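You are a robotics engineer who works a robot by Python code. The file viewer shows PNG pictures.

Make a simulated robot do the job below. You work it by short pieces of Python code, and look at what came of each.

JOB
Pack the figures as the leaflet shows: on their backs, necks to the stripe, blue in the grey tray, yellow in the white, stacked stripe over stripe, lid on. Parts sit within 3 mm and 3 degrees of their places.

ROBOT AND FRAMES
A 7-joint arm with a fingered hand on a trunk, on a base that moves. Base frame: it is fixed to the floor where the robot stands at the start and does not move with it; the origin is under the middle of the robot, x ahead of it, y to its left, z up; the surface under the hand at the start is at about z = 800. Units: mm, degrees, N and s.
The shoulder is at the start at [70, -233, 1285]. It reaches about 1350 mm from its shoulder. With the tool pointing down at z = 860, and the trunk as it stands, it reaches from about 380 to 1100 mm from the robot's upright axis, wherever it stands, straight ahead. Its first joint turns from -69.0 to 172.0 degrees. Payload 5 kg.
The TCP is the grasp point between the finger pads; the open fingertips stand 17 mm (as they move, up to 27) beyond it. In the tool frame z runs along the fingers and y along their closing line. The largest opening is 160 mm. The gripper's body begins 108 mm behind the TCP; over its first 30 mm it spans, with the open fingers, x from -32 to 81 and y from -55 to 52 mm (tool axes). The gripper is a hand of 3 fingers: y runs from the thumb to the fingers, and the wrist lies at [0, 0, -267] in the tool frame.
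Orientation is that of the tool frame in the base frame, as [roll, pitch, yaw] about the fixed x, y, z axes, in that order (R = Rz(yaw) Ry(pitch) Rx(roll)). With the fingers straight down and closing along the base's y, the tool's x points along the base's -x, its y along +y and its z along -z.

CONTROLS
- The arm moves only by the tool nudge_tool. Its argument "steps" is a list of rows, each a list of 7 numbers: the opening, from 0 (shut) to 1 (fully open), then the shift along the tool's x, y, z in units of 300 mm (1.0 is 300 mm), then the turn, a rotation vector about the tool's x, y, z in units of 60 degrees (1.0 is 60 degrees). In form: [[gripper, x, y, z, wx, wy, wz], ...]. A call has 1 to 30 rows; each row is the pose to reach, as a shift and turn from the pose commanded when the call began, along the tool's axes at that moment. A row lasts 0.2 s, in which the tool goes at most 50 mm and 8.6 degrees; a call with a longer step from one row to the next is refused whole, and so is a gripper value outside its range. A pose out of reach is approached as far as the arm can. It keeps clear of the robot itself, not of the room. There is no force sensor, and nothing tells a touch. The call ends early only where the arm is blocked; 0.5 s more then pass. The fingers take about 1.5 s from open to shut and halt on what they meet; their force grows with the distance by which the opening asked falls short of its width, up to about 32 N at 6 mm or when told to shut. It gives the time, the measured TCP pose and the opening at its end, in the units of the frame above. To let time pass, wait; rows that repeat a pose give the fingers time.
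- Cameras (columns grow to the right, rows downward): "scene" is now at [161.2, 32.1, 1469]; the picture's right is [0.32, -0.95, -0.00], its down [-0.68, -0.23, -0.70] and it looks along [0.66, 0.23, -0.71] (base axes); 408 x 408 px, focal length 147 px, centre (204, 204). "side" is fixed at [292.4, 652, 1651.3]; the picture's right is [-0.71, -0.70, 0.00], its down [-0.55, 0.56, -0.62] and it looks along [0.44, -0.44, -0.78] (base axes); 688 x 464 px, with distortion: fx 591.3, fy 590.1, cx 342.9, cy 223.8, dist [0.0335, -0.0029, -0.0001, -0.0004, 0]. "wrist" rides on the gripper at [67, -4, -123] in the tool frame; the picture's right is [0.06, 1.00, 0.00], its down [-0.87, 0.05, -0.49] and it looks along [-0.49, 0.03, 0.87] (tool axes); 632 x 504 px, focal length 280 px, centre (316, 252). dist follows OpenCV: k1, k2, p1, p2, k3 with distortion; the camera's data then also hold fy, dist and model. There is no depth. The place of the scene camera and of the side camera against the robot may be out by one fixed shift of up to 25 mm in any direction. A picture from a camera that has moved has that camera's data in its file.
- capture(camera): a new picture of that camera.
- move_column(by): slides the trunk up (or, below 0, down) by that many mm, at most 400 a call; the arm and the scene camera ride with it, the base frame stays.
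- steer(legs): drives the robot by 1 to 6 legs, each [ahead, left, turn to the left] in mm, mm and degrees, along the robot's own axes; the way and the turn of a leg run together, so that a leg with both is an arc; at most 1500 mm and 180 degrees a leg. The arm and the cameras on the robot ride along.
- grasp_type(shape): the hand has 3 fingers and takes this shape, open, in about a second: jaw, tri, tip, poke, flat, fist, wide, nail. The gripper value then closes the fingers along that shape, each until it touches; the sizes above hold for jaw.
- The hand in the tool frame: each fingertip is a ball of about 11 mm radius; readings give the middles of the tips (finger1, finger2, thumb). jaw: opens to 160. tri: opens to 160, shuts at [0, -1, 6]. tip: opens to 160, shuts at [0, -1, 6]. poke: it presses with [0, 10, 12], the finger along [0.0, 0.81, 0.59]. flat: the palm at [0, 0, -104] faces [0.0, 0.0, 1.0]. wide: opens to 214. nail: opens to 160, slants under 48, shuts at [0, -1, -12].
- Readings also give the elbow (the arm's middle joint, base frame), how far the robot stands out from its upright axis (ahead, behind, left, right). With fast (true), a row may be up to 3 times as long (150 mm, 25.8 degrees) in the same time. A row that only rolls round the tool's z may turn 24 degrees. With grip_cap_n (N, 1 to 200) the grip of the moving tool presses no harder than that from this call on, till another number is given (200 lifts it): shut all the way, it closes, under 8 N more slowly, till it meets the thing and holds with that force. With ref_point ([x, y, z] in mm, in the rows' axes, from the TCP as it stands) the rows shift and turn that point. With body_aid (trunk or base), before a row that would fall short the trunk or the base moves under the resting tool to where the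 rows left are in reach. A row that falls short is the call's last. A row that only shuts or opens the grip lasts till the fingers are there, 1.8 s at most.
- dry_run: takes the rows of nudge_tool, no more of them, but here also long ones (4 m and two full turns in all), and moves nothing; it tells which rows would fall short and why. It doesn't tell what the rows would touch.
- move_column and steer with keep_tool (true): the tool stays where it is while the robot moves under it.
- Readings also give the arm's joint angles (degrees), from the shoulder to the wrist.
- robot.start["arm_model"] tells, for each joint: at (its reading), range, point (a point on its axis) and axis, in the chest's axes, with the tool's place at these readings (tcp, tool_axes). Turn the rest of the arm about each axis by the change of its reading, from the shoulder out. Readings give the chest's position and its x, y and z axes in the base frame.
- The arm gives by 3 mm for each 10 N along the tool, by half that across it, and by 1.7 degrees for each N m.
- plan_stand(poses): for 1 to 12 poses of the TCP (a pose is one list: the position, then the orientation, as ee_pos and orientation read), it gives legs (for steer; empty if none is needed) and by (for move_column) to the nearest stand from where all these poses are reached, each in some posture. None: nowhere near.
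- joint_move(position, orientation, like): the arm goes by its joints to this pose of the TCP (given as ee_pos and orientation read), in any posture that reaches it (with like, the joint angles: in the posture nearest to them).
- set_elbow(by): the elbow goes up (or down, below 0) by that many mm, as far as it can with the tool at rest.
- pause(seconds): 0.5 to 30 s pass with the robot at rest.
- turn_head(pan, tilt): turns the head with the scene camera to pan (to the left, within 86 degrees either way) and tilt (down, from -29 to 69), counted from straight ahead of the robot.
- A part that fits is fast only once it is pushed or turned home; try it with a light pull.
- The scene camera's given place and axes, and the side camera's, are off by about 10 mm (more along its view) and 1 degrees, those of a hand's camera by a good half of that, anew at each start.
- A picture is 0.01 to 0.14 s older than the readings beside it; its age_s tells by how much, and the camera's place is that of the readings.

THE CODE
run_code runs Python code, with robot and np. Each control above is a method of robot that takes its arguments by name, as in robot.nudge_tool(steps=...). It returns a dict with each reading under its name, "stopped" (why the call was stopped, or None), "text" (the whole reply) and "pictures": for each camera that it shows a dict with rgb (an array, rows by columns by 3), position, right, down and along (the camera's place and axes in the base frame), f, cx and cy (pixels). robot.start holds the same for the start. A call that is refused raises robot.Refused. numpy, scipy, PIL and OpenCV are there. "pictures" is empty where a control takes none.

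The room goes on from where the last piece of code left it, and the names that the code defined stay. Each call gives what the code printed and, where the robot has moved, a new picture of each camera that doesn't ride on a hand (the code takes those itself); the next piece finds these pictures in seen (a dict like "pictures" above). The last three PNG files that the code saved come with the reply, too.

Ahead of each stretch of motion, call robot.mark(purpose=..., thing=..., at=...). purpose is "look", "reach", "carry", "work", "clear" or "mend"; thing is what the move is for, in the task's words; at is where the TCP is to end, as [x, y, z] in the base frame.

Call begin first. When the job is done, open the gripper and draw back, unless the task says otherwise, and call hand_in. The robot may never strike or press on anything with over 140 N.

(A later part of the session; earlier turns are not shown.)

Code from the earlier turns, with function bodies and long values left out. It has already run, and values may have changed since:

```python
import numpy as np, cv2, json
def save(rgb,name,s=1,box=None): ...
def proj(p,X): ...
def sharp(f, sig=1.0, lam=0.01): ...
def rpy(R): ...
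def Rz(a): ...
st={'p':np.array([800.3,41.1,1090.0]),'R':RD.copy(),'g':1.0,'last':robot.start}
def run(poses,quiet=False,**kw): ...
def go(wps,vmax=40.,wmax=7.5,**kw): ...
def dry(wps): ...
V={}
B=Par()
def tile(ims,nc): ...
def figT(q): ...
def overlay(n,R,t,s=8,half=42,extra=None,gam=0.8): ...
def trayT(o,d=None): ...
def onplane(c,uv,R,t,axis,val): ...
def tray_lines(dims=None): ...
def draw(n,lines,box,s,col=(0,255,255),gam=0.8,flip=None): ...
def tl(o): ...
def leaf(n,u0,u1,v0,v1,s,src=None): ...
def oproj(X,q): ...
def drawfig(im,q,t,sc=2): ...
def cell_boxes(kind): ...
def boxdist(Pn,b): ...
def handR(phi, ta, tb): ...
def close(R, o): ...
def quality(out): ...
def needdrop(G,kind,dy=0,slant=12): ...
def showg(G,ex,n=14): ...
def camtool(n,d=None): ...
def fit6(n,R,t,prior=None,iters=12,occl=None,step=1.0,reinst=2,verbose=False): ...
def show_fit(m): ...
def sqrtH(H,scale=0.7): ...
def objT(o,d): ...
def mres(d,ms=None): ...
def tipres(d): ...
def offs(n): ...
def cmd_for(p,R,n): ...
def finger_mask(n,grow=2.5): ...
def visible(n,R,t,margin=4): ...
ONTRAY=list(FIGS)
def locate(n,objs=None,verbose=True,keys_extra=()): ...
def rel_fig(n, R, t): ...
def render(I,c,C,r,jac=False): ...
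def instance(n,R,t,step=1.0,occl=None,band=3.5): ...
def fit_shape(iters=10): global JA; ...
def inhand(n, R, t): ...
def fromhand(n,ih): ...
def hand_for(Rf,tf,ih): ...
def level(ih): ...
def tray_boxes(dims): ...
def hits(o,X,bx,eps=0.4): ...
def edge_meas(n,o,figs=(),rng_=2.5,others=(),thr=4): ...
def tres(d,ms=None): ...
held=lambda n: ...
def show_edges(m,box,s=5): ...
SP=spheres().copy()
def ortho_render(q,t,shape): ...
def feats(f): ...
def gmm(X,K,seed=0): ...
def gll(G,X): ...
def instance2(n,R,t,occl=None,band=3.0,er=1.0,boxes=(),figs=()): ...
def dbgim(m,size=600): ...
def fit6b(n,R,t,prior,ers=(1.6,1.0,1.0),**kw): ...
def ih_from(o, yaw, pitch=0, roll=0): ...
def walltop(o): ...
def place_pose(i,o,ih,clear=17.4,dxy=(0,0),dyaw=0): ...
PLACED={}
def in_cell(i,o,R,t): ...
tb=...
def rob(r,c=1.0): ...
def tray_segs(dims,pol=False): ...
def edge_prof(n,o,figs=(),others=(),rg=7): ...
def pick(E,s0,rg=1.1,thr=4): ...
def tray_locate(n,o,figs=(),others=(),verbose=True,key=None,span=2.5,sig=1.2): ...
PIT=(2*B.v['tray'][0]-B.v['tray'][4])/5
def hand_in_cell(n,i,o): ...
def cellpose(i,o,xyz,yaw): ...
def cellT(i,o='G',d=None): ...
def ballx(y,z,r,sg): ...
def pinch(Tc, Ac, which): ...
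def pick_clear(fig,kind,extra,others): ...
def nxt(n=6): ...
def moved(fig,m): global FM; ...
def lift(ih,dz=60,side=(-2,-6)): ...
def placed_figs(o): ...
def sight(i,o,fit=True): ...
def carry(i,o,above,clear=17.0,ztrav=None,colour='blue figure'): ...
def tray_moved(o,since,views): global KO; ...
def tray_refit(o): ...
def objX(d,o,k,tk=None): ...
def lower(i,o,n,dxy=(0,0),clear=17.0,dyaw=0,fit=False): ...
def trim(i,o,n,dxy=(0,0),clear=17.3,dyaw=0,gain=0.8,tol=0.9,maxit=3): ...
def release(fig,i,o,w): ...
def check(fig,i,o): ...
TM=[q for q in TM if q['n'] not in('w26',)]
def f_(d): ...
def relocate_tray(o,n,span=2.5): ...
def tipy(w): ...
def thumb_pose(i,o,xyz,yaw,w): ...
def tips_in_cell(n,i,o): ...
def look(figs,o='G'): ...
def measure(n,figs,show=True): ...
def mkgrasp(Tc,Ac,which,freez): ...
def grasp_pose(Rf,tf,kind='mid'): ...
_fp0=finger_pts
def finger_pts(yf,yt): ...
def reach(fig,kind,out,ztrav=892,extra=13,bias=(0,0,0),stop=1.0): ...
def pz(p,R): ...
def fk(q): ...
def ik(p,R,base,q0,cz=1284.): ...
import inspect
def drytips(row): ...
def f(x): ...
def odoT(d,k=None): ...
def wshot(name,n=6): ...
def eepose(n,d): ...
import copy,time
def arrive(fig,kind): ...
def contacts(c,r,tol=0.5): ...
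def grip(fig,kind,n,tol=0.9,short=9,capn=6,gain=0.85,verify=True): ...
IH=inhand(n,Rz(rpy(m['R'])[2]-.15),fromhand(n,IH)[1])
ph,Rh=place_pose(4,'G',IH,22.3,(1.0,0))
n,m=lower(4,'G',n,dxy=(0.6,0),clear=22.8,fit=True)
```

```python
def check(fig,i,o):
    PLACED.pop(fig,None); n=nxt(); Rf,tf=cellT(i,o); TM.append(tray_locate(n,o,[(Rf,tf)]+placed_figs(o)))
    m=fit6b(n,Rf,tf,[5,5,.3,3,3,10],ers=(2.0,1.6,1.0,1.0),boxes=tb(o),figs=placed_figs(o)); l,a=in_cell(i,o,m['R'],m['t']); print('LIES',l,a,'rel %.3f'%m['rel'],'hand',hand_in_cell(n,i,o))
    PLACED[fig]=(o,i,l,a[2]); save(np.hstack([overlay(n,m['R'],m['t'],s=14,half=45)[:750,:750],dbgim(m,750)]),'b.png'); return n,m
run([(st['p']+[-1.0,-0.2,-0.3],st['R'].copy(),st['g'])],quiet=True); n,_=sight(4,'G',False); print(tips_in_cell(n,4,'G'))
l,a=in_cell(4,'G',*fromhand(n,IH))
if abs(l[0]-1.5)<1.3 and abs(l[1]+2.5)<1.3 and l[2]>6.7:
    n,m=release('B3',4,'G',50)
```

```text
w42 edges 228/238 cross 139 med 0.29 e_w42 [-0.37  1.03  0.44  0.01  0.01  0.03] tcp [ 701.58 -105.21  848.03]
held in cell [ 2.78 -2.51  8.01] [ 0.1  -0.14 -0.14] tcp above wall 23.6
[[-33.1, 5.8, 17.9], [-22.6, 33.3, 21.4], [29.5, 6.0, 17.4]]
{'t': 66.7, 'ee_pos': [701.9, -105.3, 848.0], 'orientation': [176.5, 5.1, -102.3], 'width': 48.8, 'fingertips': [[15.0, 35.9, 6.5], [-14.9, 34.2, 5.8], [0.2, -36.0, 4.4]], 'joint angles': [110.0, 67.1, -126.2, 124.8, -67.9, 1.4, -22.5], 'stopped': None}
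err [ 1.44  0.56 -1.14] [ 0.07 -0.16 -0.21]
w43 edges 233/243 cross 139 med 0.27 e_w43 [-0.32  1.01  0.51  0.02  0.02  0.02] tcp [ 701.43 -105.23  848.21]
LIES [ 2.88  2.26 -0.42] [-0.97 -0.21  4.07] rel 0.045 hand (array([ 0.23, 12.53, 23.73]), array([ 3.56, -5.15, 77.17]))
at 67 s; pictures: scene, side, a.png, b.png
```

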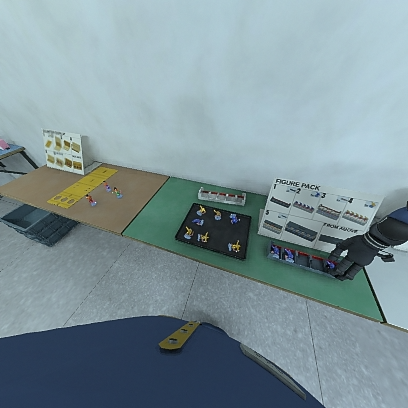

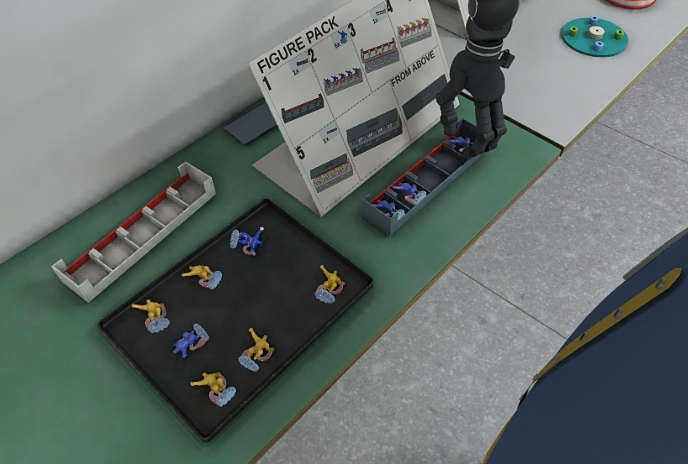

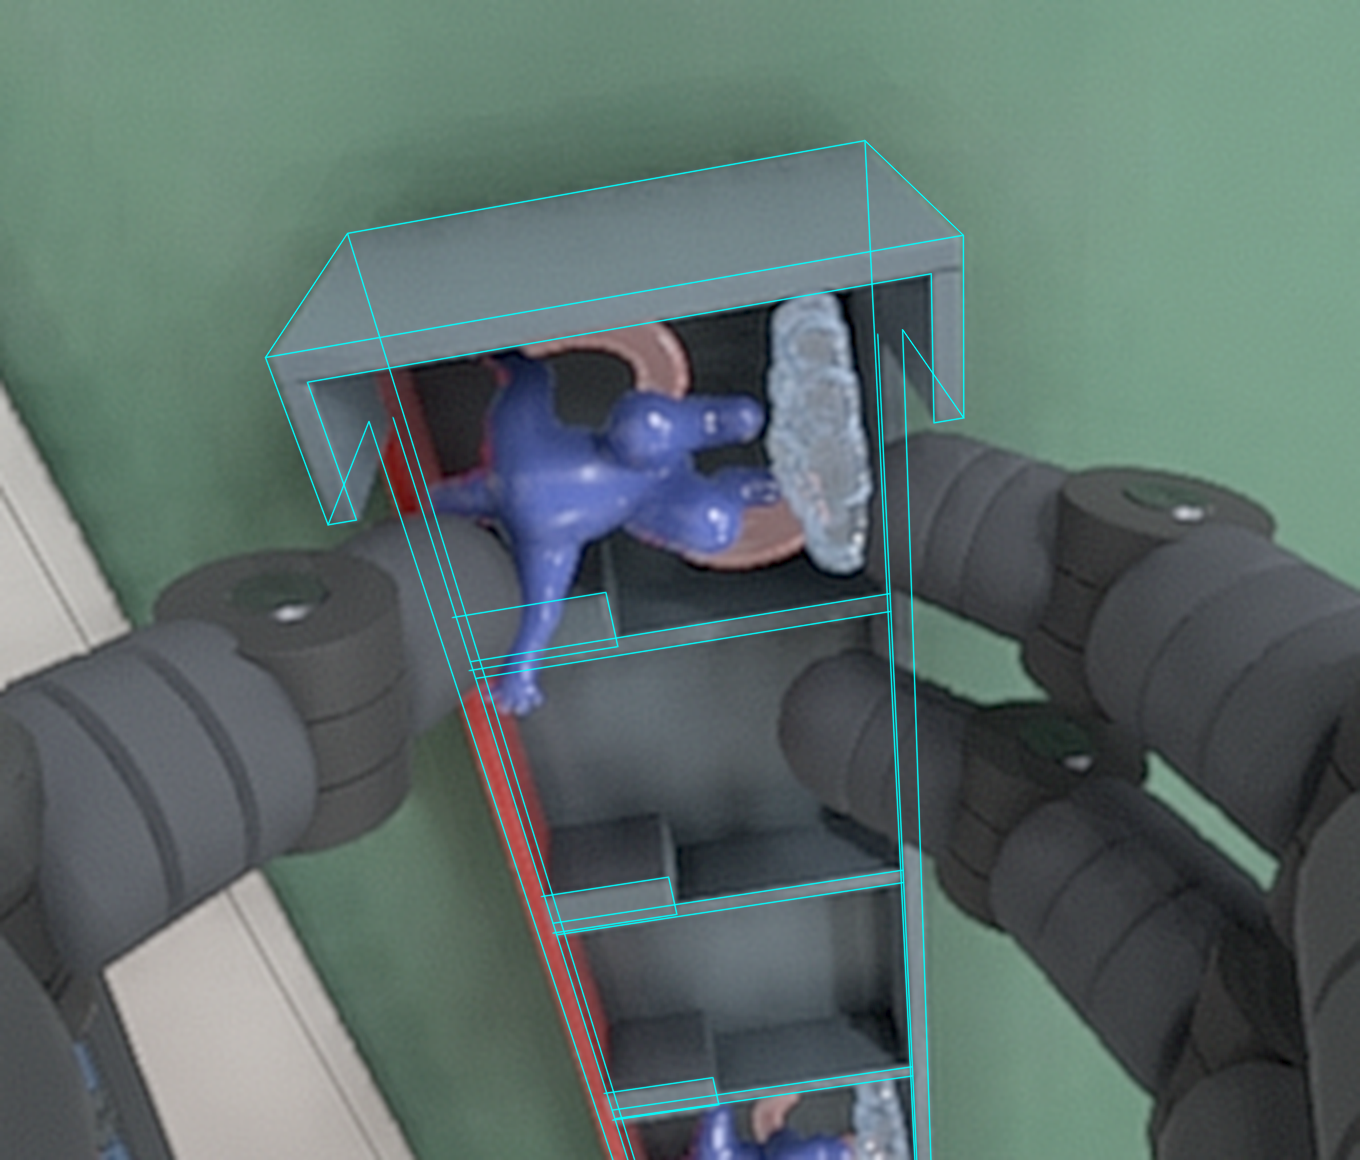

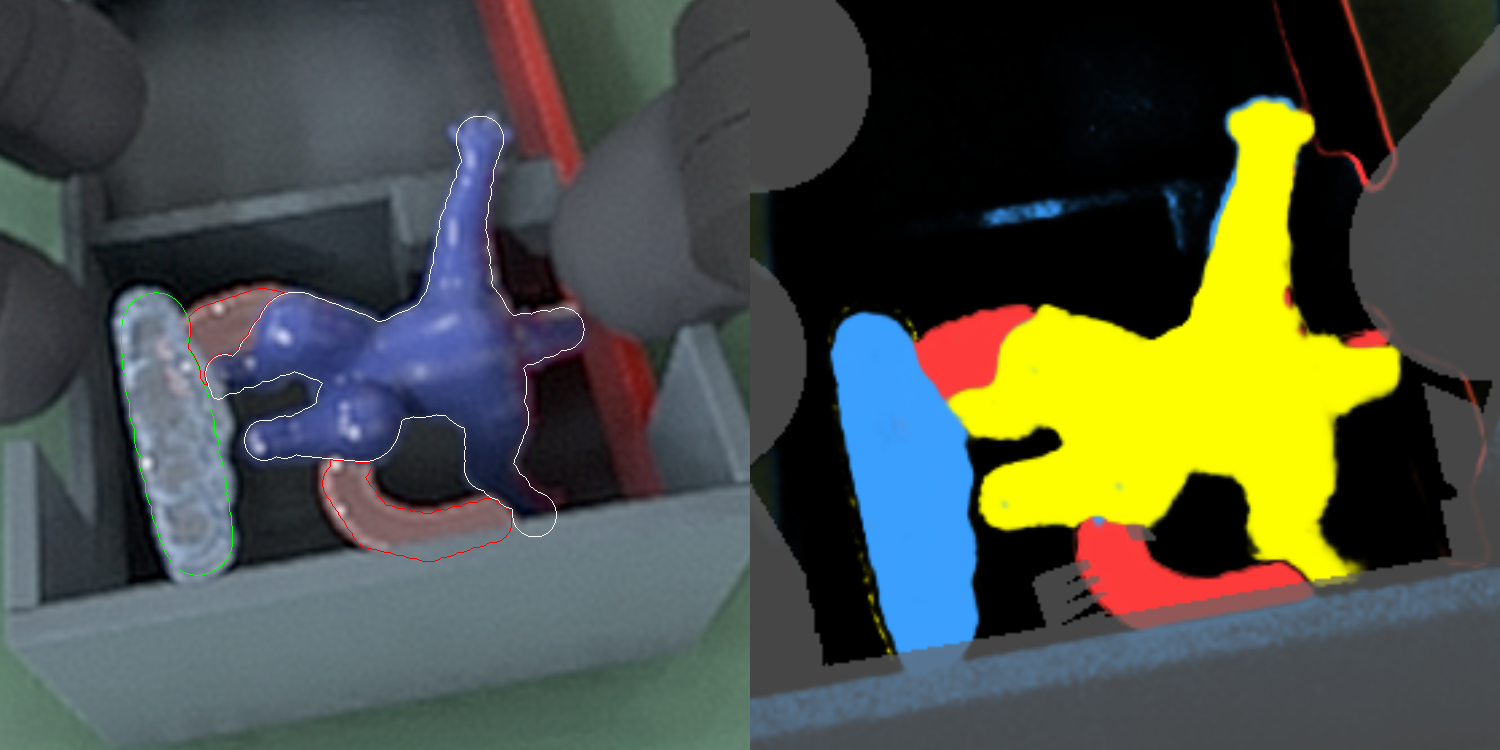

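```python
print(SP[(SP[:,0]<=5)].round(1).tolist())
def first_x(y,z,r,sg):
    d2=(SP[:,3]+r)**2-(SP[:,1]-y)**2-(SP[:,2]-z)**2; ok=d2>0; xs=SP[ok,0]+sg*np.sqrt(d2[ok]); k=np.argmax(xs*sg); c=np.array([xs[k],y,z]); s=SP[ok][k,:3]; return xs[k].round(1),((s-c)/np.linalg.norm(s-c)).round(2).tolist()
for z in (10.5,14,15.5):
    print('thumb z',z)
    for y in range(2,27,2): print('  ',y,first_x(y,z,11.5,1))
for z in (10,15,16.5):
    print('finger z',z)
    for y in range(-4,14,2): print('  ',y,first_x(y,z,10.5,-1))
```

```text
[[2.3, -0.6, 2.4, 5.9], [0.6, -0.1, 2.2, 5.6], [-1.1, 0.5, 2.0, 5.3], [-2.4, 2.9, 2.5, 4.7], [-3.9, 3.0, 4.3, 4.7], [-5.4, 3.1, 6.0, 4.6], [-6.9, 3.3, 7.8, 4.5], [-8.4, 3.4, 9.6, 4.4], [-10.5, 3.8, 6.9, 3.7], [-12.6, 4.1, 4.2, 3.1], [-14.8, 4.5, 1.5, 2.4], [-16.9, 4.8, -1.2, 1.7], [-19.0, 5.2, -3.9, 1.0], [-18.3, 4.5, -0.6, 1.7], [-17.6, 3.8, 2.6, 2.3], [-3.2, -4.8, 3.6, 5.1], [-3.3, -5.7, 4.4, 4.9], [-3.4, -6.5, 5.2, 4.7], [-3.5, -7.4, 6.0, 4.5], [-3.6, -8.3, 6.8, 4.2], [-4.9, -7.8, 5.9, 3.9], [-6.2, -7.4, 5.0, 3.6], [-7.5, -6.9, 4.1, 3.2], [-8.7, -6.4, 3.2, 2.9], [-10.0, -5.9, 2.3, 2.5], [-12.3, -6.1, 3.1, 2.4], [-14.6, -6.3, 4.0, 2.3], [3.7, -16.0, -12.2, 2.8], [1.8, -15.9, -12.5, 2.8], [0.3, -15.0, -12.8, 2.8], [-1.2, -14.2, -13.0, 2.8], [-2.7, -13.3, -13.2, 2.8], [-4.2, -12.5, -13.4, 2.8], [-4.8, -10.9, -13.5, 2.8], [-5.4, -9.3, -13.6, 2.7], [-5.9, -7.7, -13.7, 2.7], [-6.5, -6.1, -13.8, 2.7], [-5.0, -3.6, -13.9, 2.7], [-3.4, -1.1, -14.0, 2.7], [-1.9, 1.4, -14.1, 2.8], [-0.3, 4.0, -14.2, 2.8], [-0.3, 5.3, -13.3, 2.6], [-0.2, 6.6, -12.4, 2.4], [-0.1, 7.9, -11.6, 2.3], [-0.0, 9.2, -10.7, 2.1], [-1.6, 10.2, -9.5, 2.4], [-3.1, 11.1, -8.4, 2.7], [-4.7, 12.0, -7.3, 3.0], [-6.2, 13.0, -6.1, 3.4], [-7.7, 13.1, -5.7, 3.6], [-9.1, 13.3, -5.3, 3.8], [-10.6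, 13.5, -4.9, 4.1], [-12.0, 13.7, -4.5, 4.3], [-13.5, 13.3, -4.5, 4.6], [-14.9, 12.8, -4.5, 4.8], [-16.3, 12.4, -4.6, 5.1], [-17.8, 11.9, -4.6, 5.4], [-24.5, 13.2, -1.2, 3.8], [-24.5, 12.8, 1.4, 3.8], [-24.5, 11.9, 4.0, 3.8], [-24.5, 10.3, 6.2, 3.8], [-24.5, 8.2, 8.1, 3.8], [-24.5, 5.7, 9.6, 3.8], [-24.5, 2.9, 10.4, 3.8], [-24.5, 0.0, 10.7, 3.8], [-24.5, -2.9, 10.4, 3.8], [-24.5, -5.7, 9.6, 3.8], [-24.5, -8.2, 8.1, 3.8], [-24.5, -10.3, 6.2, 3.8], [-24.5, -11.8, 4.0, 3.8], [-24.5, -12.8, 1.4, 3.8], [-24.5, -13.1, -1.2, 3.8], [-24.5, -12.8, -3.9, 3.8], [-24.5, -11.8, -6.4, 3.8], [-24.5, -10.3, -8.7, 3.8], [-24.5, -8.2, -10.6, 3.8], [-24.5, -5.7, -12.0, 3.8], [-24.5, -2.9, -12.9, 3.8], [-24.5, 0.0, -13.2, 3.8], [-24.5, 2.9, -12.9, 3.8], [-24.5, 5.7, -12.0, 3.8], [-24.5, 8.2, -10.6, 3.8], [-24.5, 10.3, -8.7, 3.8], [-24.5, 11.9, -6.4, 3.8], [-24.5, 12.8, -3.9, 3.8], [-24.5, 7.2, -1.2, 3.8], [-24.5, 6.3, 2.1, 3.8], [-24.5, 3.6, 4.5, 3.8], [-24.5, 0.0, 5.4, 3.8], [-24.5, -3.6, 4.5, 3.8], [-24.5, -6.3, 2.1, 3.8], [-24.5, -7.2, -1.2, 3.8], [-24.5, -6.3, -4.5, 3.8], [-24.5, -3.6, -6.9, 3.8], [-24.5, 0.0, -7.8, 3.8], [-24.5, 3.6, -6.9, 3.8], [-24.5, 6.3, -4.5, 3.8], [-24.5, 0.0, -1.2, 3.8]]
thumb z 10.5
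   2 (np.float64(33.3), [-0.75, -0.14, -0.65])
   4 (np.float64(32.7), [-0.7, -0.28, -0.65])
   6 (np.float64(31.7), [-0.63, -0.43, -0.65])
   8 (np.float64(29.9), [-0.5, -0.57, -0.65])
   10 (np.float64(28.4), [-0.87, 0.49, -0.09])
   12 (np.float64(29.5), [-0.88, 0.46, -0.03])
   14 (np.float64(30.7), [-0.82, 0.55, 0.13])
   16 (np.float64(31.8), [-0.9, 0.42, 0.13])
   18 (np.float64(32.6), [-0.95, 0.28, 0.13])
   20 (np.float64(33.0), [-0.98, 0.14, 0.13])
   22 (np.float64(33.2), [-0.99, 0.0, 0.13])
   24 (np.float64(33.0), [-0.98, -0.14, 0.13])
   26 (np.float64(32.6), [-0.95, -0.28, 0.13])
thumb z 14
   2 (np.float64(28.7), [-0.41, -0.14, -0.9])
   4 (np.float64(27.5), [-0.33, -0.28, -0.9])
   6 (np.float64(24.8), [-0.75, 0.41, -0.52])
   8 (np.float64(26.1), [-0.75, 0.52, -0.4])
   10 (np.float64(27.5), [-0.8, 0.49, -0.34])
   12 (np.float64(29.1), [-0.71, 0.69, -0.11])
   14 (np.float64(30.8), [-0.82, 0.55, -0.11])
   16 (np.float64(31.9), [-0.9, 0.42, -0.11])
   18 (np.float64(32.6), [-0.95, 0.28, -0.11])
   20 (np.float64(33.1), [-0.98, 0.14, -0.11])
   22 (np.float64(33.2), [-0.99, 0.0, -0.11])
   24 (np.float64(33.1), [-0.98, -0.14, -0.11])
   26 (np.float64(32.6), [-0.95, -0.28, -0.11])
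thumb z 15.5
   2 (np.float64(23.7), [-0.71, -0.13, -0.69])
   4 (np.float64(23.2), [-0.68, -0.24, -0.69])
   6 (np.float64(23.6), [-0.67, 0.41, -0.62])
   8 (np.float64(25.1), [-0.63, 0.63, -0.45])
   10 (np.float64(26.8), [-0.69, 0.61, -0.39])
   12 (np.float64(28.8), [-0.69, 0.69, -0.22])
   14 (np.float64(30.5), [-0.8, 0.55, -0.22])
   16 (np.float64(31.6), [-0.88, 0.42, -0.22])
   18 (np.float64(32.4), [-0.94, 0.28, -0.22])
   20 (np.float64(32.8), [-0.97, 0.14, -0.22])
   22 (np.float64(32.9), [-0.98, 0.0, -0.22])
   24 (np.float64(32.8), [-0.97, -0.14, -0.22])
   26 (np.float64(32.4), [-0.94, -0.28, -0.22])
finger z 10
   -4 (np.float64(-38.8), [1.0, 0.08, 0.03])
   -2 (np.float64(-38.8), [1.0, -0.06, 0.03])
   0 (np.float64(-38.8), [1.0, 0.0, 0.05])
   2 (np.float64(-38.8), [1.0, 0.07, 0.03])
   4 (np.float64(-38.8), [1.0, -0.07, 0.03])
   6 (np.float64(-38.8), [1.0, -0.02, -0.03])
   8 (np.float64(-38.7), [0.99, 0.01, -0.13])
   10 (np.float64(-38.6), [0.98, -0.13, -0.13])
   12 (np.float64(-38.2), [0.96, -0.12, -0.26])
finger z 15
   -4 (np.float64(-38.0), [0.94, 0.08, -0.32])
   -2 (np.float64(-38.0), [0.95, -0.06, -0.32])
   0 (np.float64(-38.1), [0.95, 0.0, -0.3])
   2 (np.float64(-38.0), [0.95, 0.07, -0.32])
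   4 (np.float64(-38.0), [0.94, -0.07, -0.32])
   6 (np.float64(-37.7), [0.92, -0.02, -0.38])
   8 (np.float64(-37.5), [0.91, -0.16, -0.38])
   10 (np.float64(-37.0), [0.87, -0.3, -0.38])
   12 (np.float64(-36.4), [0.84, -0.27, -0.48])
finger z 16.5
   -4 (np.float64(-37.4), [0.9, 0.08, -0.42])
   -2 (np.float64(-37.4), [0.9, 0.14, -0.4])
   0 (np.float64(-37.6), [0.92, 0.0, -0.4])
   2 (np.float64(-37.4), [0.9, -0.14, -0.4])
   4 (np.float64(-37.4), [0.9, -0.07, -0.42])
   6 (np.float64(-37.1), [0.88, -0.21, -0.42])
   8 (np.float64(-36.8), [0.86, -0.16, -0.49])
   10 (np.float64(-36.2), [0.82, -0.3, -0.49])
   12 (np.float64(-35.5), [0.77, -0.27, -0.59])
at 67 s; pictures: none, as the robot has not moved
```

```python
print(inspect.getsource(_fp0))
def tipzoom(n,k,half=26,S=500,gam=.5):
    c=camtool(n); tp=V[n]['tips'][k].copy(); tp[0]=[15,-15,0][k]; tp[2]=[6.2,6.2,4.6][k]
    # virtual camera aimed at the tip, right = tool y
    d=tp-c['position']; D=np.linalg.norm(d); d/=D; a=np.array([0,1,0.])-d*d[1]; a/=np.linalg.norm(a); b=np.cross(d,a)
    u=np.linspace(-half,half,S); U,W=np.meshgrid(u,u); X=tp+U[...,None]*a+W[...,None]*b; uv=proj(c,X.reshape(-1,3)).reshape(S,S,2)
    im=cv2.remap(V[n]['sh'],(uv[...,0]-.5).astype(np.float32),(uv[...,1]-.5).astype(np.float32),cv2.INTER_CUBIC); im=(255*(im/255.)**gam).astype(np.uint8)
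    cv2.circle(im,(S//2,S//2),int([10.5,10.5,11.5][k]*S/2/half),(255,0,0),1,cv2.LINE_AA)
    for z in (10,20):
        q=tp+[0,0,z]-c['position']; q=q/(q@d)*D; cv2.circle(im,(int(S/2+q@a*S/2/half),int(S/2+q@b*S/2/half)),3,(0,255,255),-1)
    return im
print([(k,V[k]['width']) for k in V if k[0]=='w'])
save(tile([tipzoom(n_,k) for n_ in ['w1','w40','w30'] for k in (2,0,1)],3),'a.png')
```

```text
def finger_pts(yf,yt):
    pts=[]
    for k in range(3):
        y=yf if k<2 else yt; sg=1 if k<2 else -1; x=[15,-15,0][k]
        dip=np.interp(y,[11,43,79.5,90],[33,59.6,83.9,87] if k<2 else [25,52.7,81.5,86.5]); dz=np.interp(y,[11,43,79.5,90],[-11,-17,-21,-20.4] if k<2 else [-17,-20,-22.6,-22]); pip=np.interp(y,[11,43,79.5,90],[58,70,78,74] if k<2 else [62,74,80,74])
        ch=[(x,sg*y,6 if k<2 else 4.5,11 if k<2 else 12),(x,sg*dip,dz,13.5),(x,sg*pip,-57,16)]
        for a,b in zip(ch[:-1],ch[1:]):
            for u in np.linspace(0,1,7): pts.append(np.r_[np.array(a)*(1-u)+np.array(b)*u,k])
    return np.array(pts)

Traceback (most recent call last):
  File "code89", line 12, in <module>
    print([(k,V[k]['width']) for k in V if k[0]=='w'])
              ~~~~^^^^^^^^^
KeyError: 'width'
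at 67 s; pictures: none, as the robot has not moved
```

```python
print([(k,V[k].get('width')) for k in V if k[0]=='w'])
for k in V:
    if k[0]=='w' and 'sh' not in V[k]: V[k]['sh']=sharp(V[k]['rgbf'],0.9,0.006)
save(tile([tipzoom(n_,k,S=420) for n_ in ['w1','w40','w30'] for k in (2,0,1)],3),'a.png')
```

```text
[('w0', None), ('w1', 159.9), ('w2', 134.8), ('w3', 160.0), ('w23', 44.3), ('w4', 65.1), ('w5', 66.2), ('w6', 50.8), ('w7', 50.6), ('w8', 50.0), ('w9', 50.0), ('w10', 50.0), ('w11', 64.2), ('w12', 64.6), ('w13', 64.6), ('w14', 59.2), ('w15', 60.7), ('w16', 44.7), ('w17', 46.8), ('w18', 61.9), ('w19', 61.9), ('w20', 44.9), ('w21', 44.4), ('w22', 44.3), ('w24', 44.6), ('w25', 45.0), ('w26', 60.2), ('w27', 60.2), ('w28', 60.9), ('w29', 52.9), ('w30', 79.3), ('w31', 79.4), ('w32', 79.4), ('w33', 79.4), ('w34', 79.4), ('w35', 55.2), ('w36', 54.9), ('w37', 50.0), ('w38', 39.8), ('w39', 38.4), ('w40', 38.3), ('w41', 38.3), ('w42', 38.3), ('w43', 48.8)]
at 67 s; pictures: a.png
```

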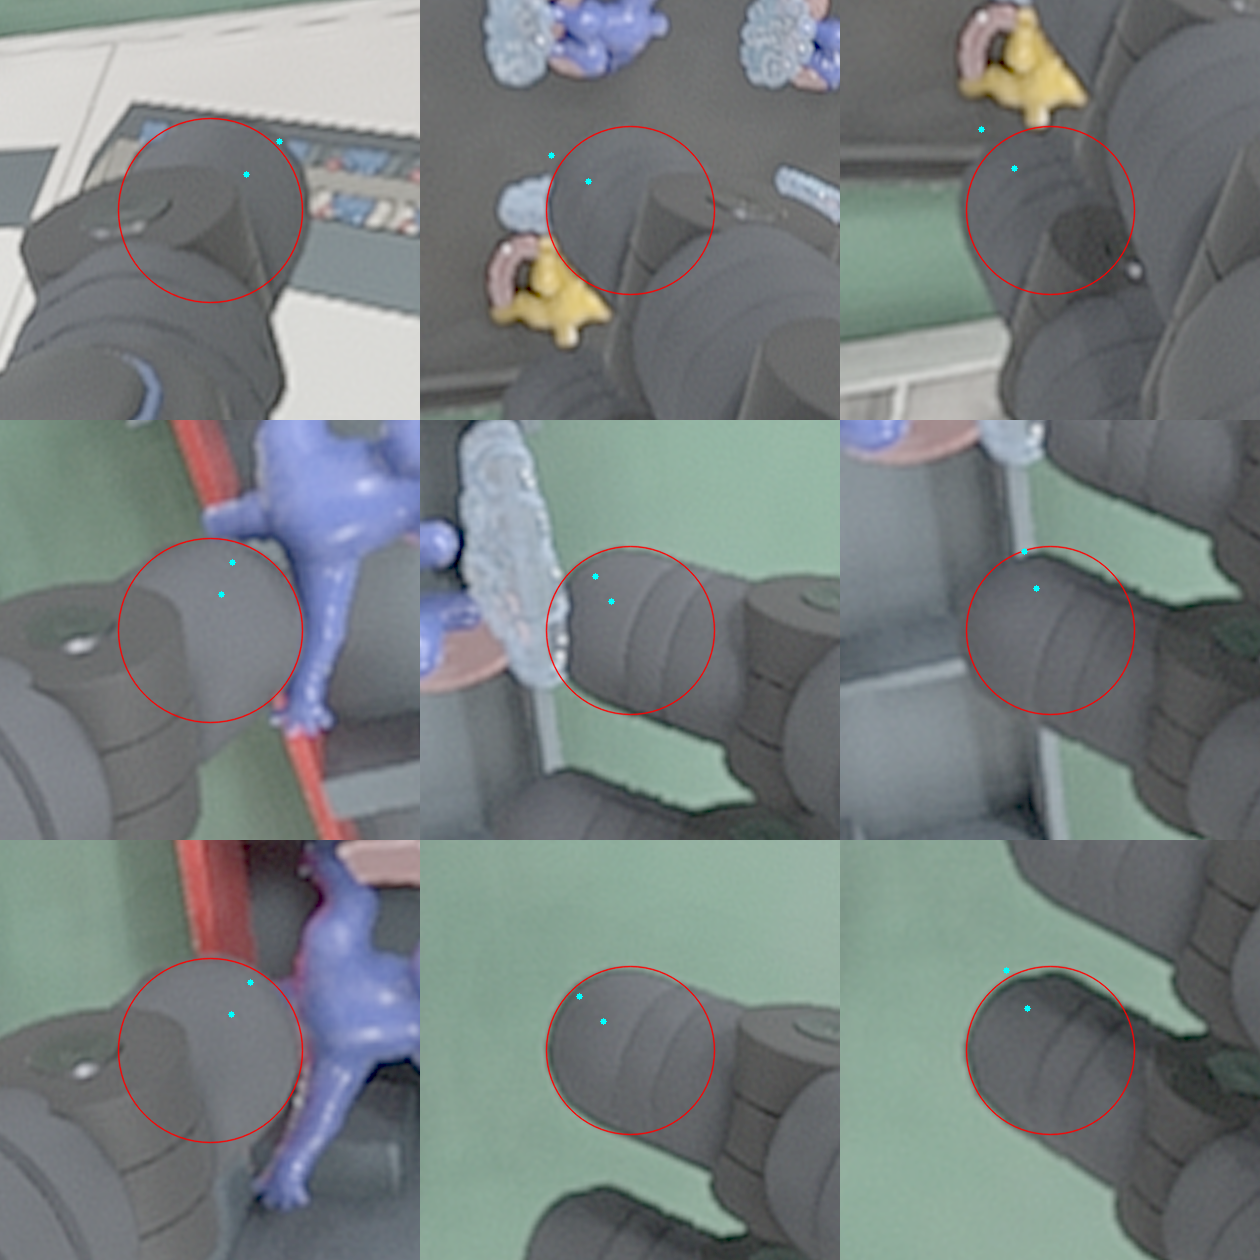

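```python
gx=np.mgrid[-30:28:.8,-22:27:.8,-18:17:.8].reshape(3,-1).T; ins=np.zeros(len(gx),bool)
for s in SP: ins|=((gx-s[:3])**2).sum(1)<s[3]**2
ins|=(np.abs(gx[:,0]+24.5)<3.5)&((gx[:,1]/13)**2+((gx[:,2]+1.2)/12)**2<1)
vol=ins.sum()*.512; COM=gx[ins].mean(0); q=gx[ins]-COM; Ib=(np.eye(3)*(q*q).sum(1).mean()-q.T@q/len(q)); print(vol,COM,np.sqrt(np.diag(Ib)))
def sim(pose,balls,T,mu_f=.5,mu_p=.8,mass=0.010,dt=2e-4,kp=1.5,rad=(10.5,10.5,11.5),rec=None,v0=None):
    """mm, s, N; balls(t)->(K,3). pose=(R,t) of figure in cell frame (floor z=-17.3)"""
    R=pose[0].copy(); x=pose[1]+R@COM; v=np.zeros(3); w=np.zeros(3); S0=SP[:,:3]-COM; r=SP[:,3]; N=len(r); rad=np.array(rad); K=len(rad)
    m=mass*1e-3; I0=Ib*m; Ii=np.linalg.inv(I0); tang=np.zeros((K+1,N,3)); out=[]; bp=balls(0); kk=np.r_[np.full(K,kp),12.]; mu=np.r_[np.full(K,mu_p),mu_f]; Fm=np.zeros(K+1)
    for it in range(int(T/dt)):
        t=it*dt; b=balls(t+dt); bv=np.vstack([(b-bp)/dt,np.zeros(3)]); bp=b
        C=S0@R.T+x; D=C[None]-b[:,None]; d=np.sqrt((D*D).sum(-1)); pen=np.vstack([rad[:,None]+r-d,r-(C[:,2]+17.3)]); a,j=np.nonzero(pen>0)
        F=np.array([0,0,-9810*m]); M=np.zeros(3); told=tang[a,j]; tang[:]=0
        if len(a):
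            nn=np.where((a<K)[:,None],D[np.minimum(a,K-1),j]/d[np.minimum(a,K-1),j][:,None],[0,0,1.]); P=C[j]-nn*r[j,None]-x
            vr=v+np.c_[w[1]*P[:,2]-w[2]*P[:,1],w[2]*P[:,0]-w[0]*P[:,2],w[0]*P[:,1]-w[1]*P[:,0]]-bv[a]; vn=(vr*nn).sum(1); cnt=np.bincount(a,minlength=K+1)[a]; k=kk[a]/np.sqrt(cnt); c=np.sqrt(k*m)*.7/np.sqrt(cnt)
            fn=np.maximum(k*pen[a,j]-c*vn,0); vt=vr-vn[:,None]*nn; s=told+vt*dt; s-=(s*nn).sum(1)[:,None]*nn; ft=-k[:,None]*s-.5*c[:,None]*vt; fm=np.sqrt((ft*ft).sum(1))+1e-12; sc=np.minimum(1,mu[a]*fn/fm)
            ft*=sc[:,None]; tang[a,j]=np.where((sc<1)[:,None],-ft/k[:,None],s); f=fn[:,None]*nn+ft; F=F+f.sum(0)
            M=np.array([(P[:,1]*f[:,2]-P[:,2]*f[:,1]).sum(),(P[:,2]*f[:,0]-P[:,0]*f[:,2]).sum(),(P[:,0]*f[:,1]-P[:,1]*f[:,0]).sum()]); Fm=np.maximum(Fm,np.bincount(a,fn,K+1))
        v=v+F/m*dt; w=(w+R@(Ii@(R.T@M))*dt)*(1-3*dt); x=x+v*dt; th=w*dt; Kx=np.array([[0,-th[2],th[1]],[th[2],0,-th[0]],[-th[1],th[0],0]]); R=(np.eye(3)+Kx+Kx@Kx/2)@R
        if rec and it%int(rec/dt)==0: out.append(np.r_[t,x-R@COM,rpy(R)])
    return np.r_[x-R@COM,rpy(R)],Fm,np.array(out)
far=lambda t:np.array([[0,0,200.]]*3)
t0=time.time(); e,Fm,o=sim((np.eye(3),np.array([0,0,-.2])),far,.6,rec=.1); print(o,time.time()-t0)
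```

```text
13306.880000000001 [-9.4   0.61 -0.46] [11.07 16.63 17.21]
[[ 0.    0.    0.   -0.2   0.    0.    0.  ]
 [ 0.1   0.15 -1.02 -0.51  2.95  0.41 -0.04]
 [ 0.2   0.15 -1.03 -0.51  2.96  0.41 -0.04]
 [ 0.3   0.15 -1.03 -0.51  2.96  0.41 -0.04]
 [ 0.4   0.15 -1.03 -0.51  2.96  0.41 -0.04]
 [ 0.5   0.15 -1.03 -0.51  2.96  0.41 -0.04]] 0.8319826126098633
at 67 s; pictures: none, as the robot has not moved
```

```python
SPs=SP.copy(); k=(SPs[:,2]<-12)&(SPs[:,0]>-10); SPs[k,2]-=np.clip((4-SPs[k,1])*0.047,0,1)
src=inspect.getsource(sim).replace('SP[','SPs['); exec(src); SIMSRC=src
e,_,_=sim((np.eye(3),np.array([0,0,-.2])),far,.4,mass=.014); print(e)
def rel_sim(F1,TH,h,mu_f,mu_p,F2=None,sp=40,x0=(0,0)):
    F1=np.array(F1,float); TH=np.array(TH,float); F2=np.array([0,200,200.]) if F2 is None else np.array(F2,float)
    u=np.array([-1,0.22,0.07]) if F2[1]>100 else np.array([-1,0,0.]); u/=np.linalg.norm(u); o=np.r_[x0,h]
    def b(t):
        s=max(0,t-.25)*sp; s=min(s,7); return np.array([F1+u*s,F2+u*s,TH-u*s])+o
    e,Fm,rec=sim((np.eye(3),o),b,1.0,mu_f,mu_p,mass=.014,rec=.24); return rec[1,1:].round(1),e.round(1),Fm.round(1)
for mf in (.3,.6,1.):
    for mp in (.6,1.):
        print(mf,mp,rel_sim([-37.3,6.7,10.2],[27.6,9.0,10.5],7.5,mf,mp))
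```

```text
[-0.02 -0.05 -0.29  0.15 -0.05 -0.02]
0.3 0.6 (array([  0.4,  21. ,  -0.7, -47.2,   3.3,  10.2]), array([  0.3,  18.7,  -1.1, -40.5,   2.3,  10.8]), array([3. , 0. , 1.5, 4. ]))
0.3 1.0 (array([0.5, 0.1, 7.2, 1. , 0.2, 0.2]), array([  0.5,  13.1,  -1.1, -40.3,   2.3,  -0.6]), array([3. , 0. , 1.7, 3.4]))
0.6 0.6 (array([ -1.5,  14.6,  -0.3, -30.5,   2.3,  27.7]), array([ -4. ,  17.7,  -1.1, -40.5,   2.3,  36.4]), array([3. , 0. , 1.5, 4. ]))
0.6 1.0 (array([0.5, 0.1, 7.2, 1. , 0.2, 0.2]), array([  1.8,  15.2,  -0.9, -45.2,   3.9,  -1.9]), array([3. , 0. , 1.7, 3.4]))
1.0 0.6 (array([ -2.8,  17.9,  -1.3, -40.3,   8.7,  35.9]), array([ -6.4,  19.4,  -1.1, -40.5,   2.3,  61.7]), array([3. , 0. , 1.5, 4. ]))
1.0 1.0 (array([0.5, 0.1, 7.2, 1. , 0.2, 0.2]), array([  0.5,  16. ,  -1.1, -40.3,   2.2,   2.4]), array([3. , 0. , 1.7, 3.4]))
at 67 s; pictures: none, as the robot has not moved
```

```python
CBOX=np.array([[[-99,-99,-40],[99,99,-17.3]],[[31,-40,-20],[34.2,40,0]],[[-34.2,-40,-20],[-31,40,0]],[[-34,27.4,-20],[34,30.5,0]],[[-34,-30.5,-20],[34,-27.4,0]],[[9,18,-20],[31,27.4,2.2]]],float)
def sim(pose,balls,T,mu_f=.5,mu_p=1.,mass=0.014,dt=2.5e-4,kp=1.5,rad=(10.5,10.5,11.5),rec=None,com=None):
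    com=COM if com is None else np.array(com); R=pose[0].copy(); x=pose[1]+R@com; v=np.zeros(3); w=np.zeros(3); S0=SPs[:,:3]-com; r=SPs[:,3]; N=len(r); K=len(rad); NB=len(CBOX); rad=np.r_[rad,np.zeros(NB)]
    m=mass*1e-3; Ii=np.linalg.inv(Ib*m); tang=np.zeros((K+NB,N,3)); out=[]; bp=balls(0); kk=np.r_[np.full(K,kp),np.full(NB,10.)]; mu=np.r_[np.full(K,mu_p),np.full(NB,mu_f)]; Fm=np.zeros(K+NB); bv=np.zeros((K+NB,3))
    for it in range(int(T/dt)):
        t=it*dt; b=balls(t+dt); bv[:K]=(b-bp)/dt; bp=b
        C=S0@R.T+x; D=np.concatenate([C[None]-b[:,None],C[None]-np.clip(C[None],CBOX[:,:1],CBOX[:,1:])]); d=np.sqrt((D*D).sum(-1))+1e-9; pen=rad[:,None]+r-d; a,j=np.nonzero(pen>0)
        F=np.array([0,0,-9810*m]); M=np.zeros(3); told=tang[a,j]; tang[:]=0
        if len(a):
            nn=D[a,j]/d[a,j][:,None]; P=C[j]-nn*r[j,None]-x
            vr=v+np.c_[w[1]*P[:,2]-w[2]*P[:,1],w[2]*P[:,0]-w[0]*P[:,2],w[0]*P[:,1]-w[1]*P[:,0]]-bv[a]; vn=(vr*nn).sum(1); cnt=np.bincount(a,minlength=K+NB)[a]; k=kk[a]/np.sqrt(cnt); c=np.sqrt(k*m)*.8/np.sqrt(cnt)
            fn=np.maximum(k*pen[a,j]-c*vn,0); vt=vr-vn[:,None]*nn; s=told+vt*dt; s-=(s*nn).sum(1)[:,None]*nn; ft=-k[:,None]*s-.5*c[:,None]*vt; fm=np.sqrt((ft*ft).sum(1))+1e-12; sc=np.minimum(1,mu[a]*fn/fm)
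            ft*=sc[:,None]; tang[a,j]=np.where((sc<1)[:,None],-ft/k[:,None],s); f=fn[:,None]*nn+ft; F=F+f.sum(0)
            M=np.array([(P[:,1]*f[:,2]-P[:,2]*f[:,1]).sum(),(P[:,2]*f[:,0]-P[:,0]*f[:,2]).sum(),(P[:,0]*f[:,1]-P[:,1]*f[:,0]).sum()]); Fm=np.maximum(Fm,np.bincount(a,fn,K+NB))
        v=v+F/m*dt; w=(w+R@(Ii@(R.T@M))*dt)*(1-3*dt); x=x+v*dt; th=w*dt; Kx=np.array([[0,-th[2],th[1]],[th[2],0,-th[0]],[-th[1],th[0],0]]); R=(np.eye(3)+Kx+Kx@Kx/2)@R
        if rec and it%int(rec/dt)==0: out.append(np.r_[t,x-R@com,rpy(R)])
    return np.r_[x-R@com,rpy(R)],Fm,np.array(out)
for mf in (.3,.6,1.):
    print(mf,rel_sim([-37.3,6.7,10.2],[27.6,9.0,10.5],7.5,mf,1.,x0=(2.5,-2.3))[1])
P0=(Rz(4.07),np.array([2.88,2.26,-.3]))
def touch(c,r,d,pose=P0):  # move ball centre c along d until it touches
    S=SPs[:,:3]@pose[0].T+pose[1]; c=np.array(c,float); d=np.array(d,float)/np.linalg.norm(d)
    for s in np.arange(-15,30,.02):
        if (np.linalg.norm(S-(c+d*s),axis=1)-SPs[:,3]-r).min()<0: return c+d*s
def push_sim(bs,d,L,mf,mp=1.,pose=P0,com=None):
    bs=np.array(bs,float); d=np.array(d,float)/np.linalg.norm(d); Tp=(L+1)/20
    def b(t): return bs+d*(min(t,Tp)*20-1-max(0,t-Tp-.1)*30)
    e,Fm,rec=sim(pose,b,Tp+.7,mf,mp,rec=Tp+.08,com=com); return rec[1,1:].round(1),e.round(1),Fm[:4].round(2)
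d=[-.3,-.95,0]; away=[0,200,200]
f1=touch([-18,22,16.8],10.5,d); th=touch([24,38,17.5],11.5,d); kn=touch([-2,18,15.5],10.5,d); print(f1,th,kn)
for mf in(.3,.6,1.):
    print(mf,'rim+hand',push_sim([f1,away,th],d,5,mf)); print(mf,'knee+hand',push_sim([kn,away,th],d,5,mf)); print(mf,'hand',push_sim([away,away,th],d,5,mf)); print(mf,'knee',push_sim([kn,away,away],d,5,mf))
```

```text
0.3 [ 3.1 -1.3 -0.3  0.1 -0.  -1.1]
0.6 [ 3.  -0.7 -0.3  0.1 -0.   1. ]
1.0 [ 2.4  0.8 -0.3  0.1 -0.   4. ]
[-18.83  19.39  16.8 ] [24.1  38.32 17.5 ] [-1.97 18.1  15.5 ]
0.3 rim+hand (array([ 1.4, -2.5, -0.3,  0.1, -0. ,  4.1]), array([ 1.4, -2.5, -0.3,  0.1, -0. ,  4.1]), array([0.05, 0.  , 0.08, 0.22]))
0.3 knee+hand (array([ 1.4, -2.5, -0.3,  0.1, -0. ,  4. ]), array([ 1.4, -2.5, -0.3,  0.1, -0. ,  4. ]), array([0.06, 0.  , 0.08, 0.22]))
0.3 hand (array([-0. , -1.5, -0.3,  0.1, -0. ,  0.8]), array([-0. , -1.5, -0.3,  0.1, -0. ,  0.8]), array([0.  , 0.  , 0.08, 0.22]))
0.3 knee (array([ 1.4, -2.5, -0.3,  0.1, -0. ,  4.5]), array([ 1.4, -2.5, -0.3,  0.1, -0. ,  4.5]), array([0.09, 0.  , 0.  , 0.22]))
0.6 rim+hand (array([ 1.4, -2.5, -0.3,  0.2, -0.1,  4.1]), array([ 1.4, -2.5, -0.3,  0.1, -0. ,  4.1]), array([0.08, 0.  , 0.12, 0.26]))
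0.6 knee+hand (array([ 1.4, -2.5, -0.3,  0.2, -0.1,  4. ]), array([ 1.4, -2.5, -0.3,  0.1, -0. ,  4. ]), array([0.09, 0.  , 0.11, 0.25]))
0.6 hand (array([ 0.1, -1.5, -0.3,  0.2, -0.1,  1. ]), array([ 0.1, -1.5, -0.3,  0.1, -0. ,  1. ]), array([0.  , 0.  , 0.15, 0.22]))
0.6 knee (array([ 1.9, -0.3,  1.1,  7.4, -3.7,  3.7]), array([ 2.9,  2.1, -0.3,  0.1, -0. ,  4.1]), array([2.96, 0.  , 0.  , 3.46]))
1.0 rim+hand (array([ 1.5, -2.3, -0.3,  0.5, -0.1,  4.2]), array([ 1.5, -2.2, -0.3,  0.1, -0. ,  4.2]), array([0.52, 0.  , 0.72, 0.99]))
1.0 knee+hand (array([ 1.4, -2.1, -0.2,  0.9,  0.2,  4.2]), array([ 1.4, -1.8, -0.3,  0.1, -0. ,  3.8]), array([0.59, 0.  , 0.71, 1.04]))
1.0 hand (array([ 0.2, -1.4, -0.3,  0.3, -0.1,  1.1]), array([ 0.2, -1.3, -0.3,  0.1, -0. ,  1.1]), array([0.  , 0.  , 0.38, 0.35]))
1.0 knee (array([ 1.9, -0.2,  1.1,  7.4, -3.7,  3.7]), array([ 2.9,  2.2, -0.3,  0.1, -0. ,  4.1]), array([2.98, 0.  , 0.  , 3.48]))
at 67 s; pictures: none, as the robot has not moved
```

```python
for ang in (8,12):
    d=[-np.sin(np.radians(ang)),-np.cos(np.radians(ang)),0]
    for x in (21.5,24.5):
        th=touch([x,38,18.5],11.5,d)
        for mf,mp,com in((.6,1.,None),(1.,1.,None),(1.,1.,[-5,0,0]),(.8,.7,None)):
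            print(ang,th.round(1),mf,mp,com,push_sim([away,away,th],d,6,mf,mp,com=com)[1:])
```

```text
8 [21.6 38.4 18.5] 0.6 1.0 None (array([ 0. , -2.1, -0.3,  0.1, -0. , -0.7]), array([0.  , 0.  , 0.14, 0.22]))
8 [21.6 38.4 18.5] 1.0 1.0 None (array([ 0.2, -2. , -0.3,  0.1, -0. , -0.6]), array([0.  , 0.  , 0.36, 0.36]))
8 [21.6 38.4 18.5] 1.0 1.0 [-5, 0, 0] (array([ 0.3, -2.1, -0.3,  0.1, -0. , -0.2]), array([0.  , 0.  , 0.37, 0.35]))
8 [21.6 38.4 18.5] 0.8 0.7 None (array([ 2.8, -1.1, -0.3,  0.1, -0. , -3.5]), array([0.  , 0.  , 0.21, 0.38]))
8 [24.5 37.7 18.5] 0.6 1.0 None (array([ 0. , -2.1, -0.3,  0.1, -0. , -0.7]), array([0.  , 0.  , 0.15, 0.22]))
8 [24.5 37.7 18.5] 1.0 1.0 None (array([ 0.2, -1.9, -0.3,  0.1, -0. , -0.5]), array([0.  , 0.  , 0.39, 0.35]))
8 [24.5 37.7 18.5] 1.0 1.0 [-5, 0, 0] (array([ 0.3, -2.1, -0.3,  0.1, -0. , -0.3]), array([0.  , 0.  , 0.39, 0.35]))
8 [24.5 37.7 18.5] 0.8 0.7 None (array([ 0.1, -2. , -0.3,  0.1, -0. , -0.6]), array([0.  , 0.  , 0.21, 0.29]))
12 [21.6 38.4 18.5] 0.6 1.0 None (array([-0.2, -2.2, -0.3,  0.1, -0. , -0.3]), array([0.  , 0.  , 0.14, 0.22]))
12 [21.6 38.4 18.5] 1.0 1.0 None (array([-0. , -2.1, -0.3,  0.1, -0. , -0.2]), array([0.  , 0.  , 0.36, 0.36]))
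12 [21.6 38.4 18.5] 1.0 1.0 [-5, 0, 0] (array([ 0.1, -2.2, -0.3,  0.1, -0. ,  0.3]), array([0.  , 0.  , 0.37, 0.36]))
12 [21.6 38.4 18.5] 0.8 0.7 None (array([ 2.8, -1. , -0.3,  0.1, -0. , -3.4]), array([0.  , 0.  , 0.2 , 0.39]))
12 [24.4 37.7 18.5] 0.6 1.0 None (array([-0.2, -2.1, -0.3,  0.1, -0. , -0.3]), array([0.  , 0.  , 0.15, 0.22]))
12 [24.4 37.7 18.5] 1.0 1.0 None (array([-0.1, -2. , -0.3,  0.1, -0. , -0.1]), array([0.  , 0.  , 0.39, 0.35]))
12 [24.4 37.7 18.5] 1.0 1.0 [-5, 0, 0] (array([ 0.1, -2.1, -0.3,  0.1, -0. ,  0.2]), array([0.  , 0.  , 0.4 , 0.35]))
12 [24.4 37.7 18.5] 0.8 0.7 None (array([-0.1, -2.1, -0.3,  0.1, -0. , -0.2]), array([0.  , 0.  , 0.22, 0.29]))
at 67 s; pictures: none, as the robot has not moved
```

```python
def thumb_in_cell(n,i,o):
    te,Re=eepose(n,B.v); Rt,tt=trayT(o); w=V[n]['width']; X=te+Re@[0,-tipy(w)[1],4.6]; return Rt.T@(X-tt)-[0,(2-i)*PIT,B.v['tray'][3]]
tc=thumb_in_cell(n,4,'G'); Rt,tt=trayT('G'); d=Rt@(np.array([25,41.5,18.6])-tc); print(tc,d); p0=st['p'].copy()
robot.mark(purpose='mend',thing='blue figure',at=(p0+d).round(1).tolist())
go([(p0+[0,2,10],None,None,10),(p0+[d[0]*.5,d[1]*.55,14],None,None,20),(p0+d+[0,2,10],None,None,20),(p0+d,None,None,8)])
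n=look(['B3']); print(thumb_in_cell(n,4,'G'))
```

```text
[35.02  5.24 16.94] [-10.33  36.18   1.66]
{'t': 68.2, 'ee_pos': [690.4, -69.6, 849.6], 'orientation': [176.5, 5.1, -102.3], 'width': 49.3, 'fingertips': [[15.0, 35.9, 6.5], [-14.9, 35.0, 6.5], [0.2, -36.0, 4.4]], 'joint angles': [108.2, 64.4, -124.4, 127.7, -67.4, 0.1, -17.1], 'stopped': None}
err [ 0.27  0.08 -1.2 ] [ 0.07 -0.16 -0.21]
w44 edges 282/285 cross 166 med 0.30 e_w44 [-0.11  1.42 -0.11 -0.02  0.02  0.01] tcp [690.19 -68.27 848.65]
B3 LIES [ 2.96  1.94 -0.2 ] [-0.47  2.31  4.92] rel 0.044
tips [[-49.3, 43.4, 18.6], [-41.8, 72.2, 21.2], [24.2, 42.1, 17.6]]
[24.35 42.26 17.38]
at 68 s; pictures: scene, side, b.png
```

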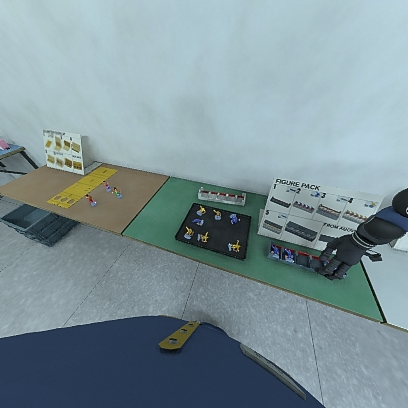

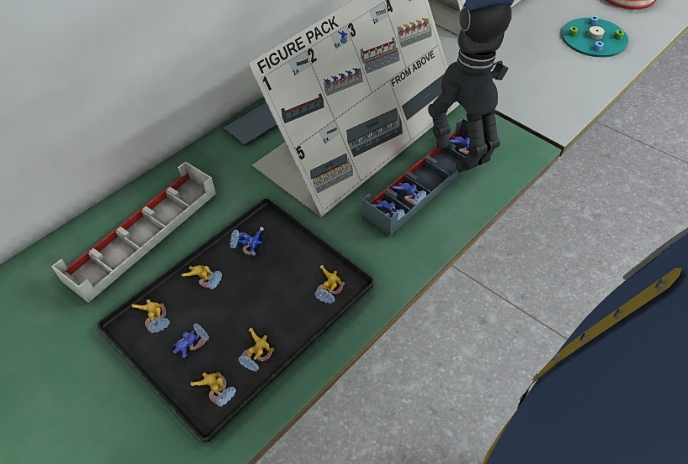

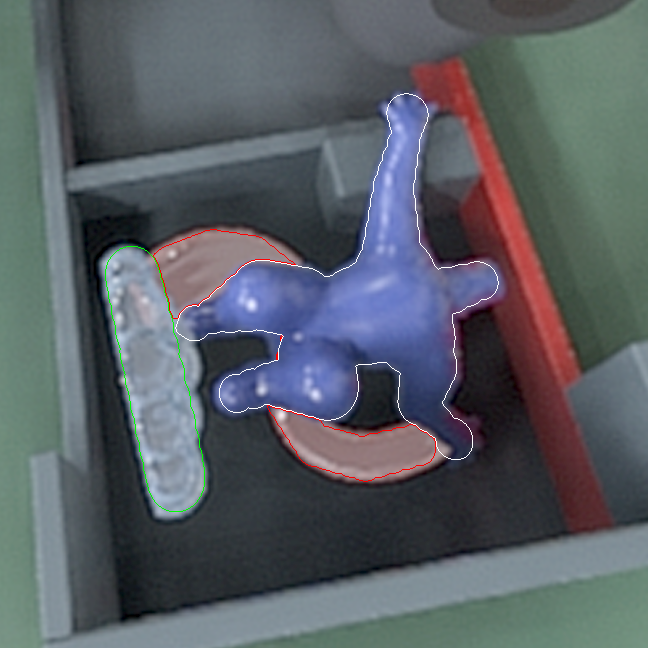

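```python
tc=thumb_in_cell(n,4,'G'); d=Rt@(np.array([23.6,32.4,18.5])-tc); p0=st['p'].copy()
robot.mark(purpose='mend',thing='blue figure',at=(p0+d).round(1).tolist())
run([(p0+[0,d[1]*.35,d[2]],st['R'],st['g']),(p0+[d[0]*.5,d[1]*.7,d[2]],st['R'],st['g']),(p0+d,st['R'],st['g'])])
n=look(['B3']); print(thumb_in_cell(n,4,'G'))
```

```text
{'t': 69.2, 'ee_pos': [690.5, -80.0, 850.1], 'orientation': [176.4, 5.1, -102.3], 'width': 49.3, 'fingertips': [[15.0, 35.9, 6.5], [-14.9, 35.0, 6.5], [0.2, -36.0, 4.4]], 'joint angles': [108.5, 65.6, -124.3, 127.3, -68.0, 0.5, -18.6], 'stopped': None}
err [ 1.03 -0.45 -1.83] [ 0.09 -0.06 -0.2 ]
w45 edges 279/285 cross 163 med 0.29 e_w45 [ 0.24  1.56 -0.07 -0.02  0.01  0.03] tcp [690.69 -78.43 850.52]
B3 LIES [ 1.62 -0.94 -0.61] [-0.71  0.02 -1.07] rel 0.047
tips [[-48.8, 33.2, 20.5], [-41.4, 62.1, 23.1], [24.6, 31.9, 19.4]]
[24.77 32.11 19.24]
at 69 s; pictures: scene, side, b.png
```

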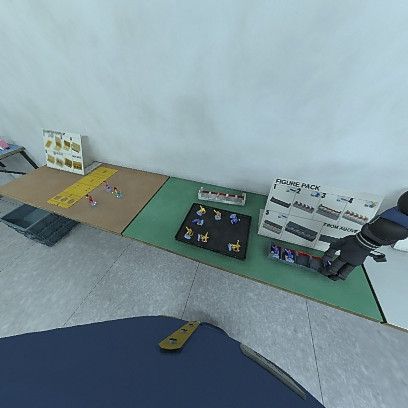

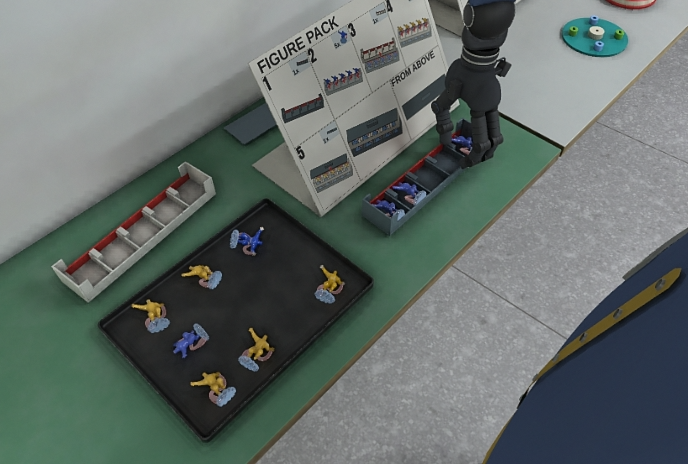

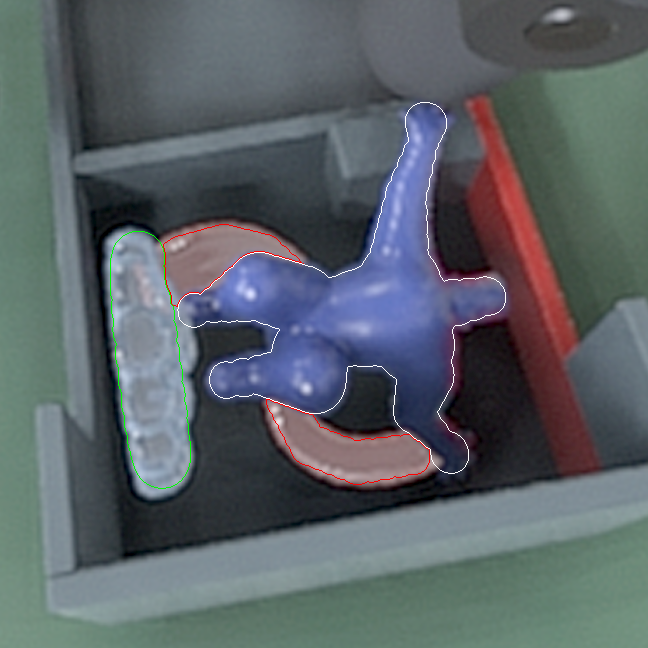

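```python
run([(st['p']+[-1.5,-0.9,0],st['R'],st['g'])])
n=look(['B3']); print(thumb_in_cell(n,4,'G'))
```

```text
{'t': 69.6, 'ee_pos': [688.5, -80.3, 851.1], 'orientation': [176.4, 5.1, -102.3], 'width': 49.3, 'fingertips': [[15.0, 35.9, 6.5], [-14.9, 35.0, 6.5], [0.2, -36.0, 4.4]], 'joint angles': [110.0, 65.6, -125.8, 127.7, -67.6, 0.7, -18.4], 'stopped': None}
err [ 0.53  0.15 -0.83] [ 0.09 -0.06 -0.2 ]
w46 edges 280/288 cross 165 med 0.28 e_w46 [-0.15  1.15  0.25 -0.02  0.01  0.04] tcp [688.45 -79.63 850.98]
B3 LIES [ 0.94 -2.18 -0.77] [-0.81  0.24 -2.73] rel 0.052
tips [[-51.1, 32.1, 20.9], [-43.6, 60.9, 23.5], [22.3, 30.7, 19.9]]
[22.51 30.9  19.7 ]
at 70 s; pictures: scene, side, b.png
```

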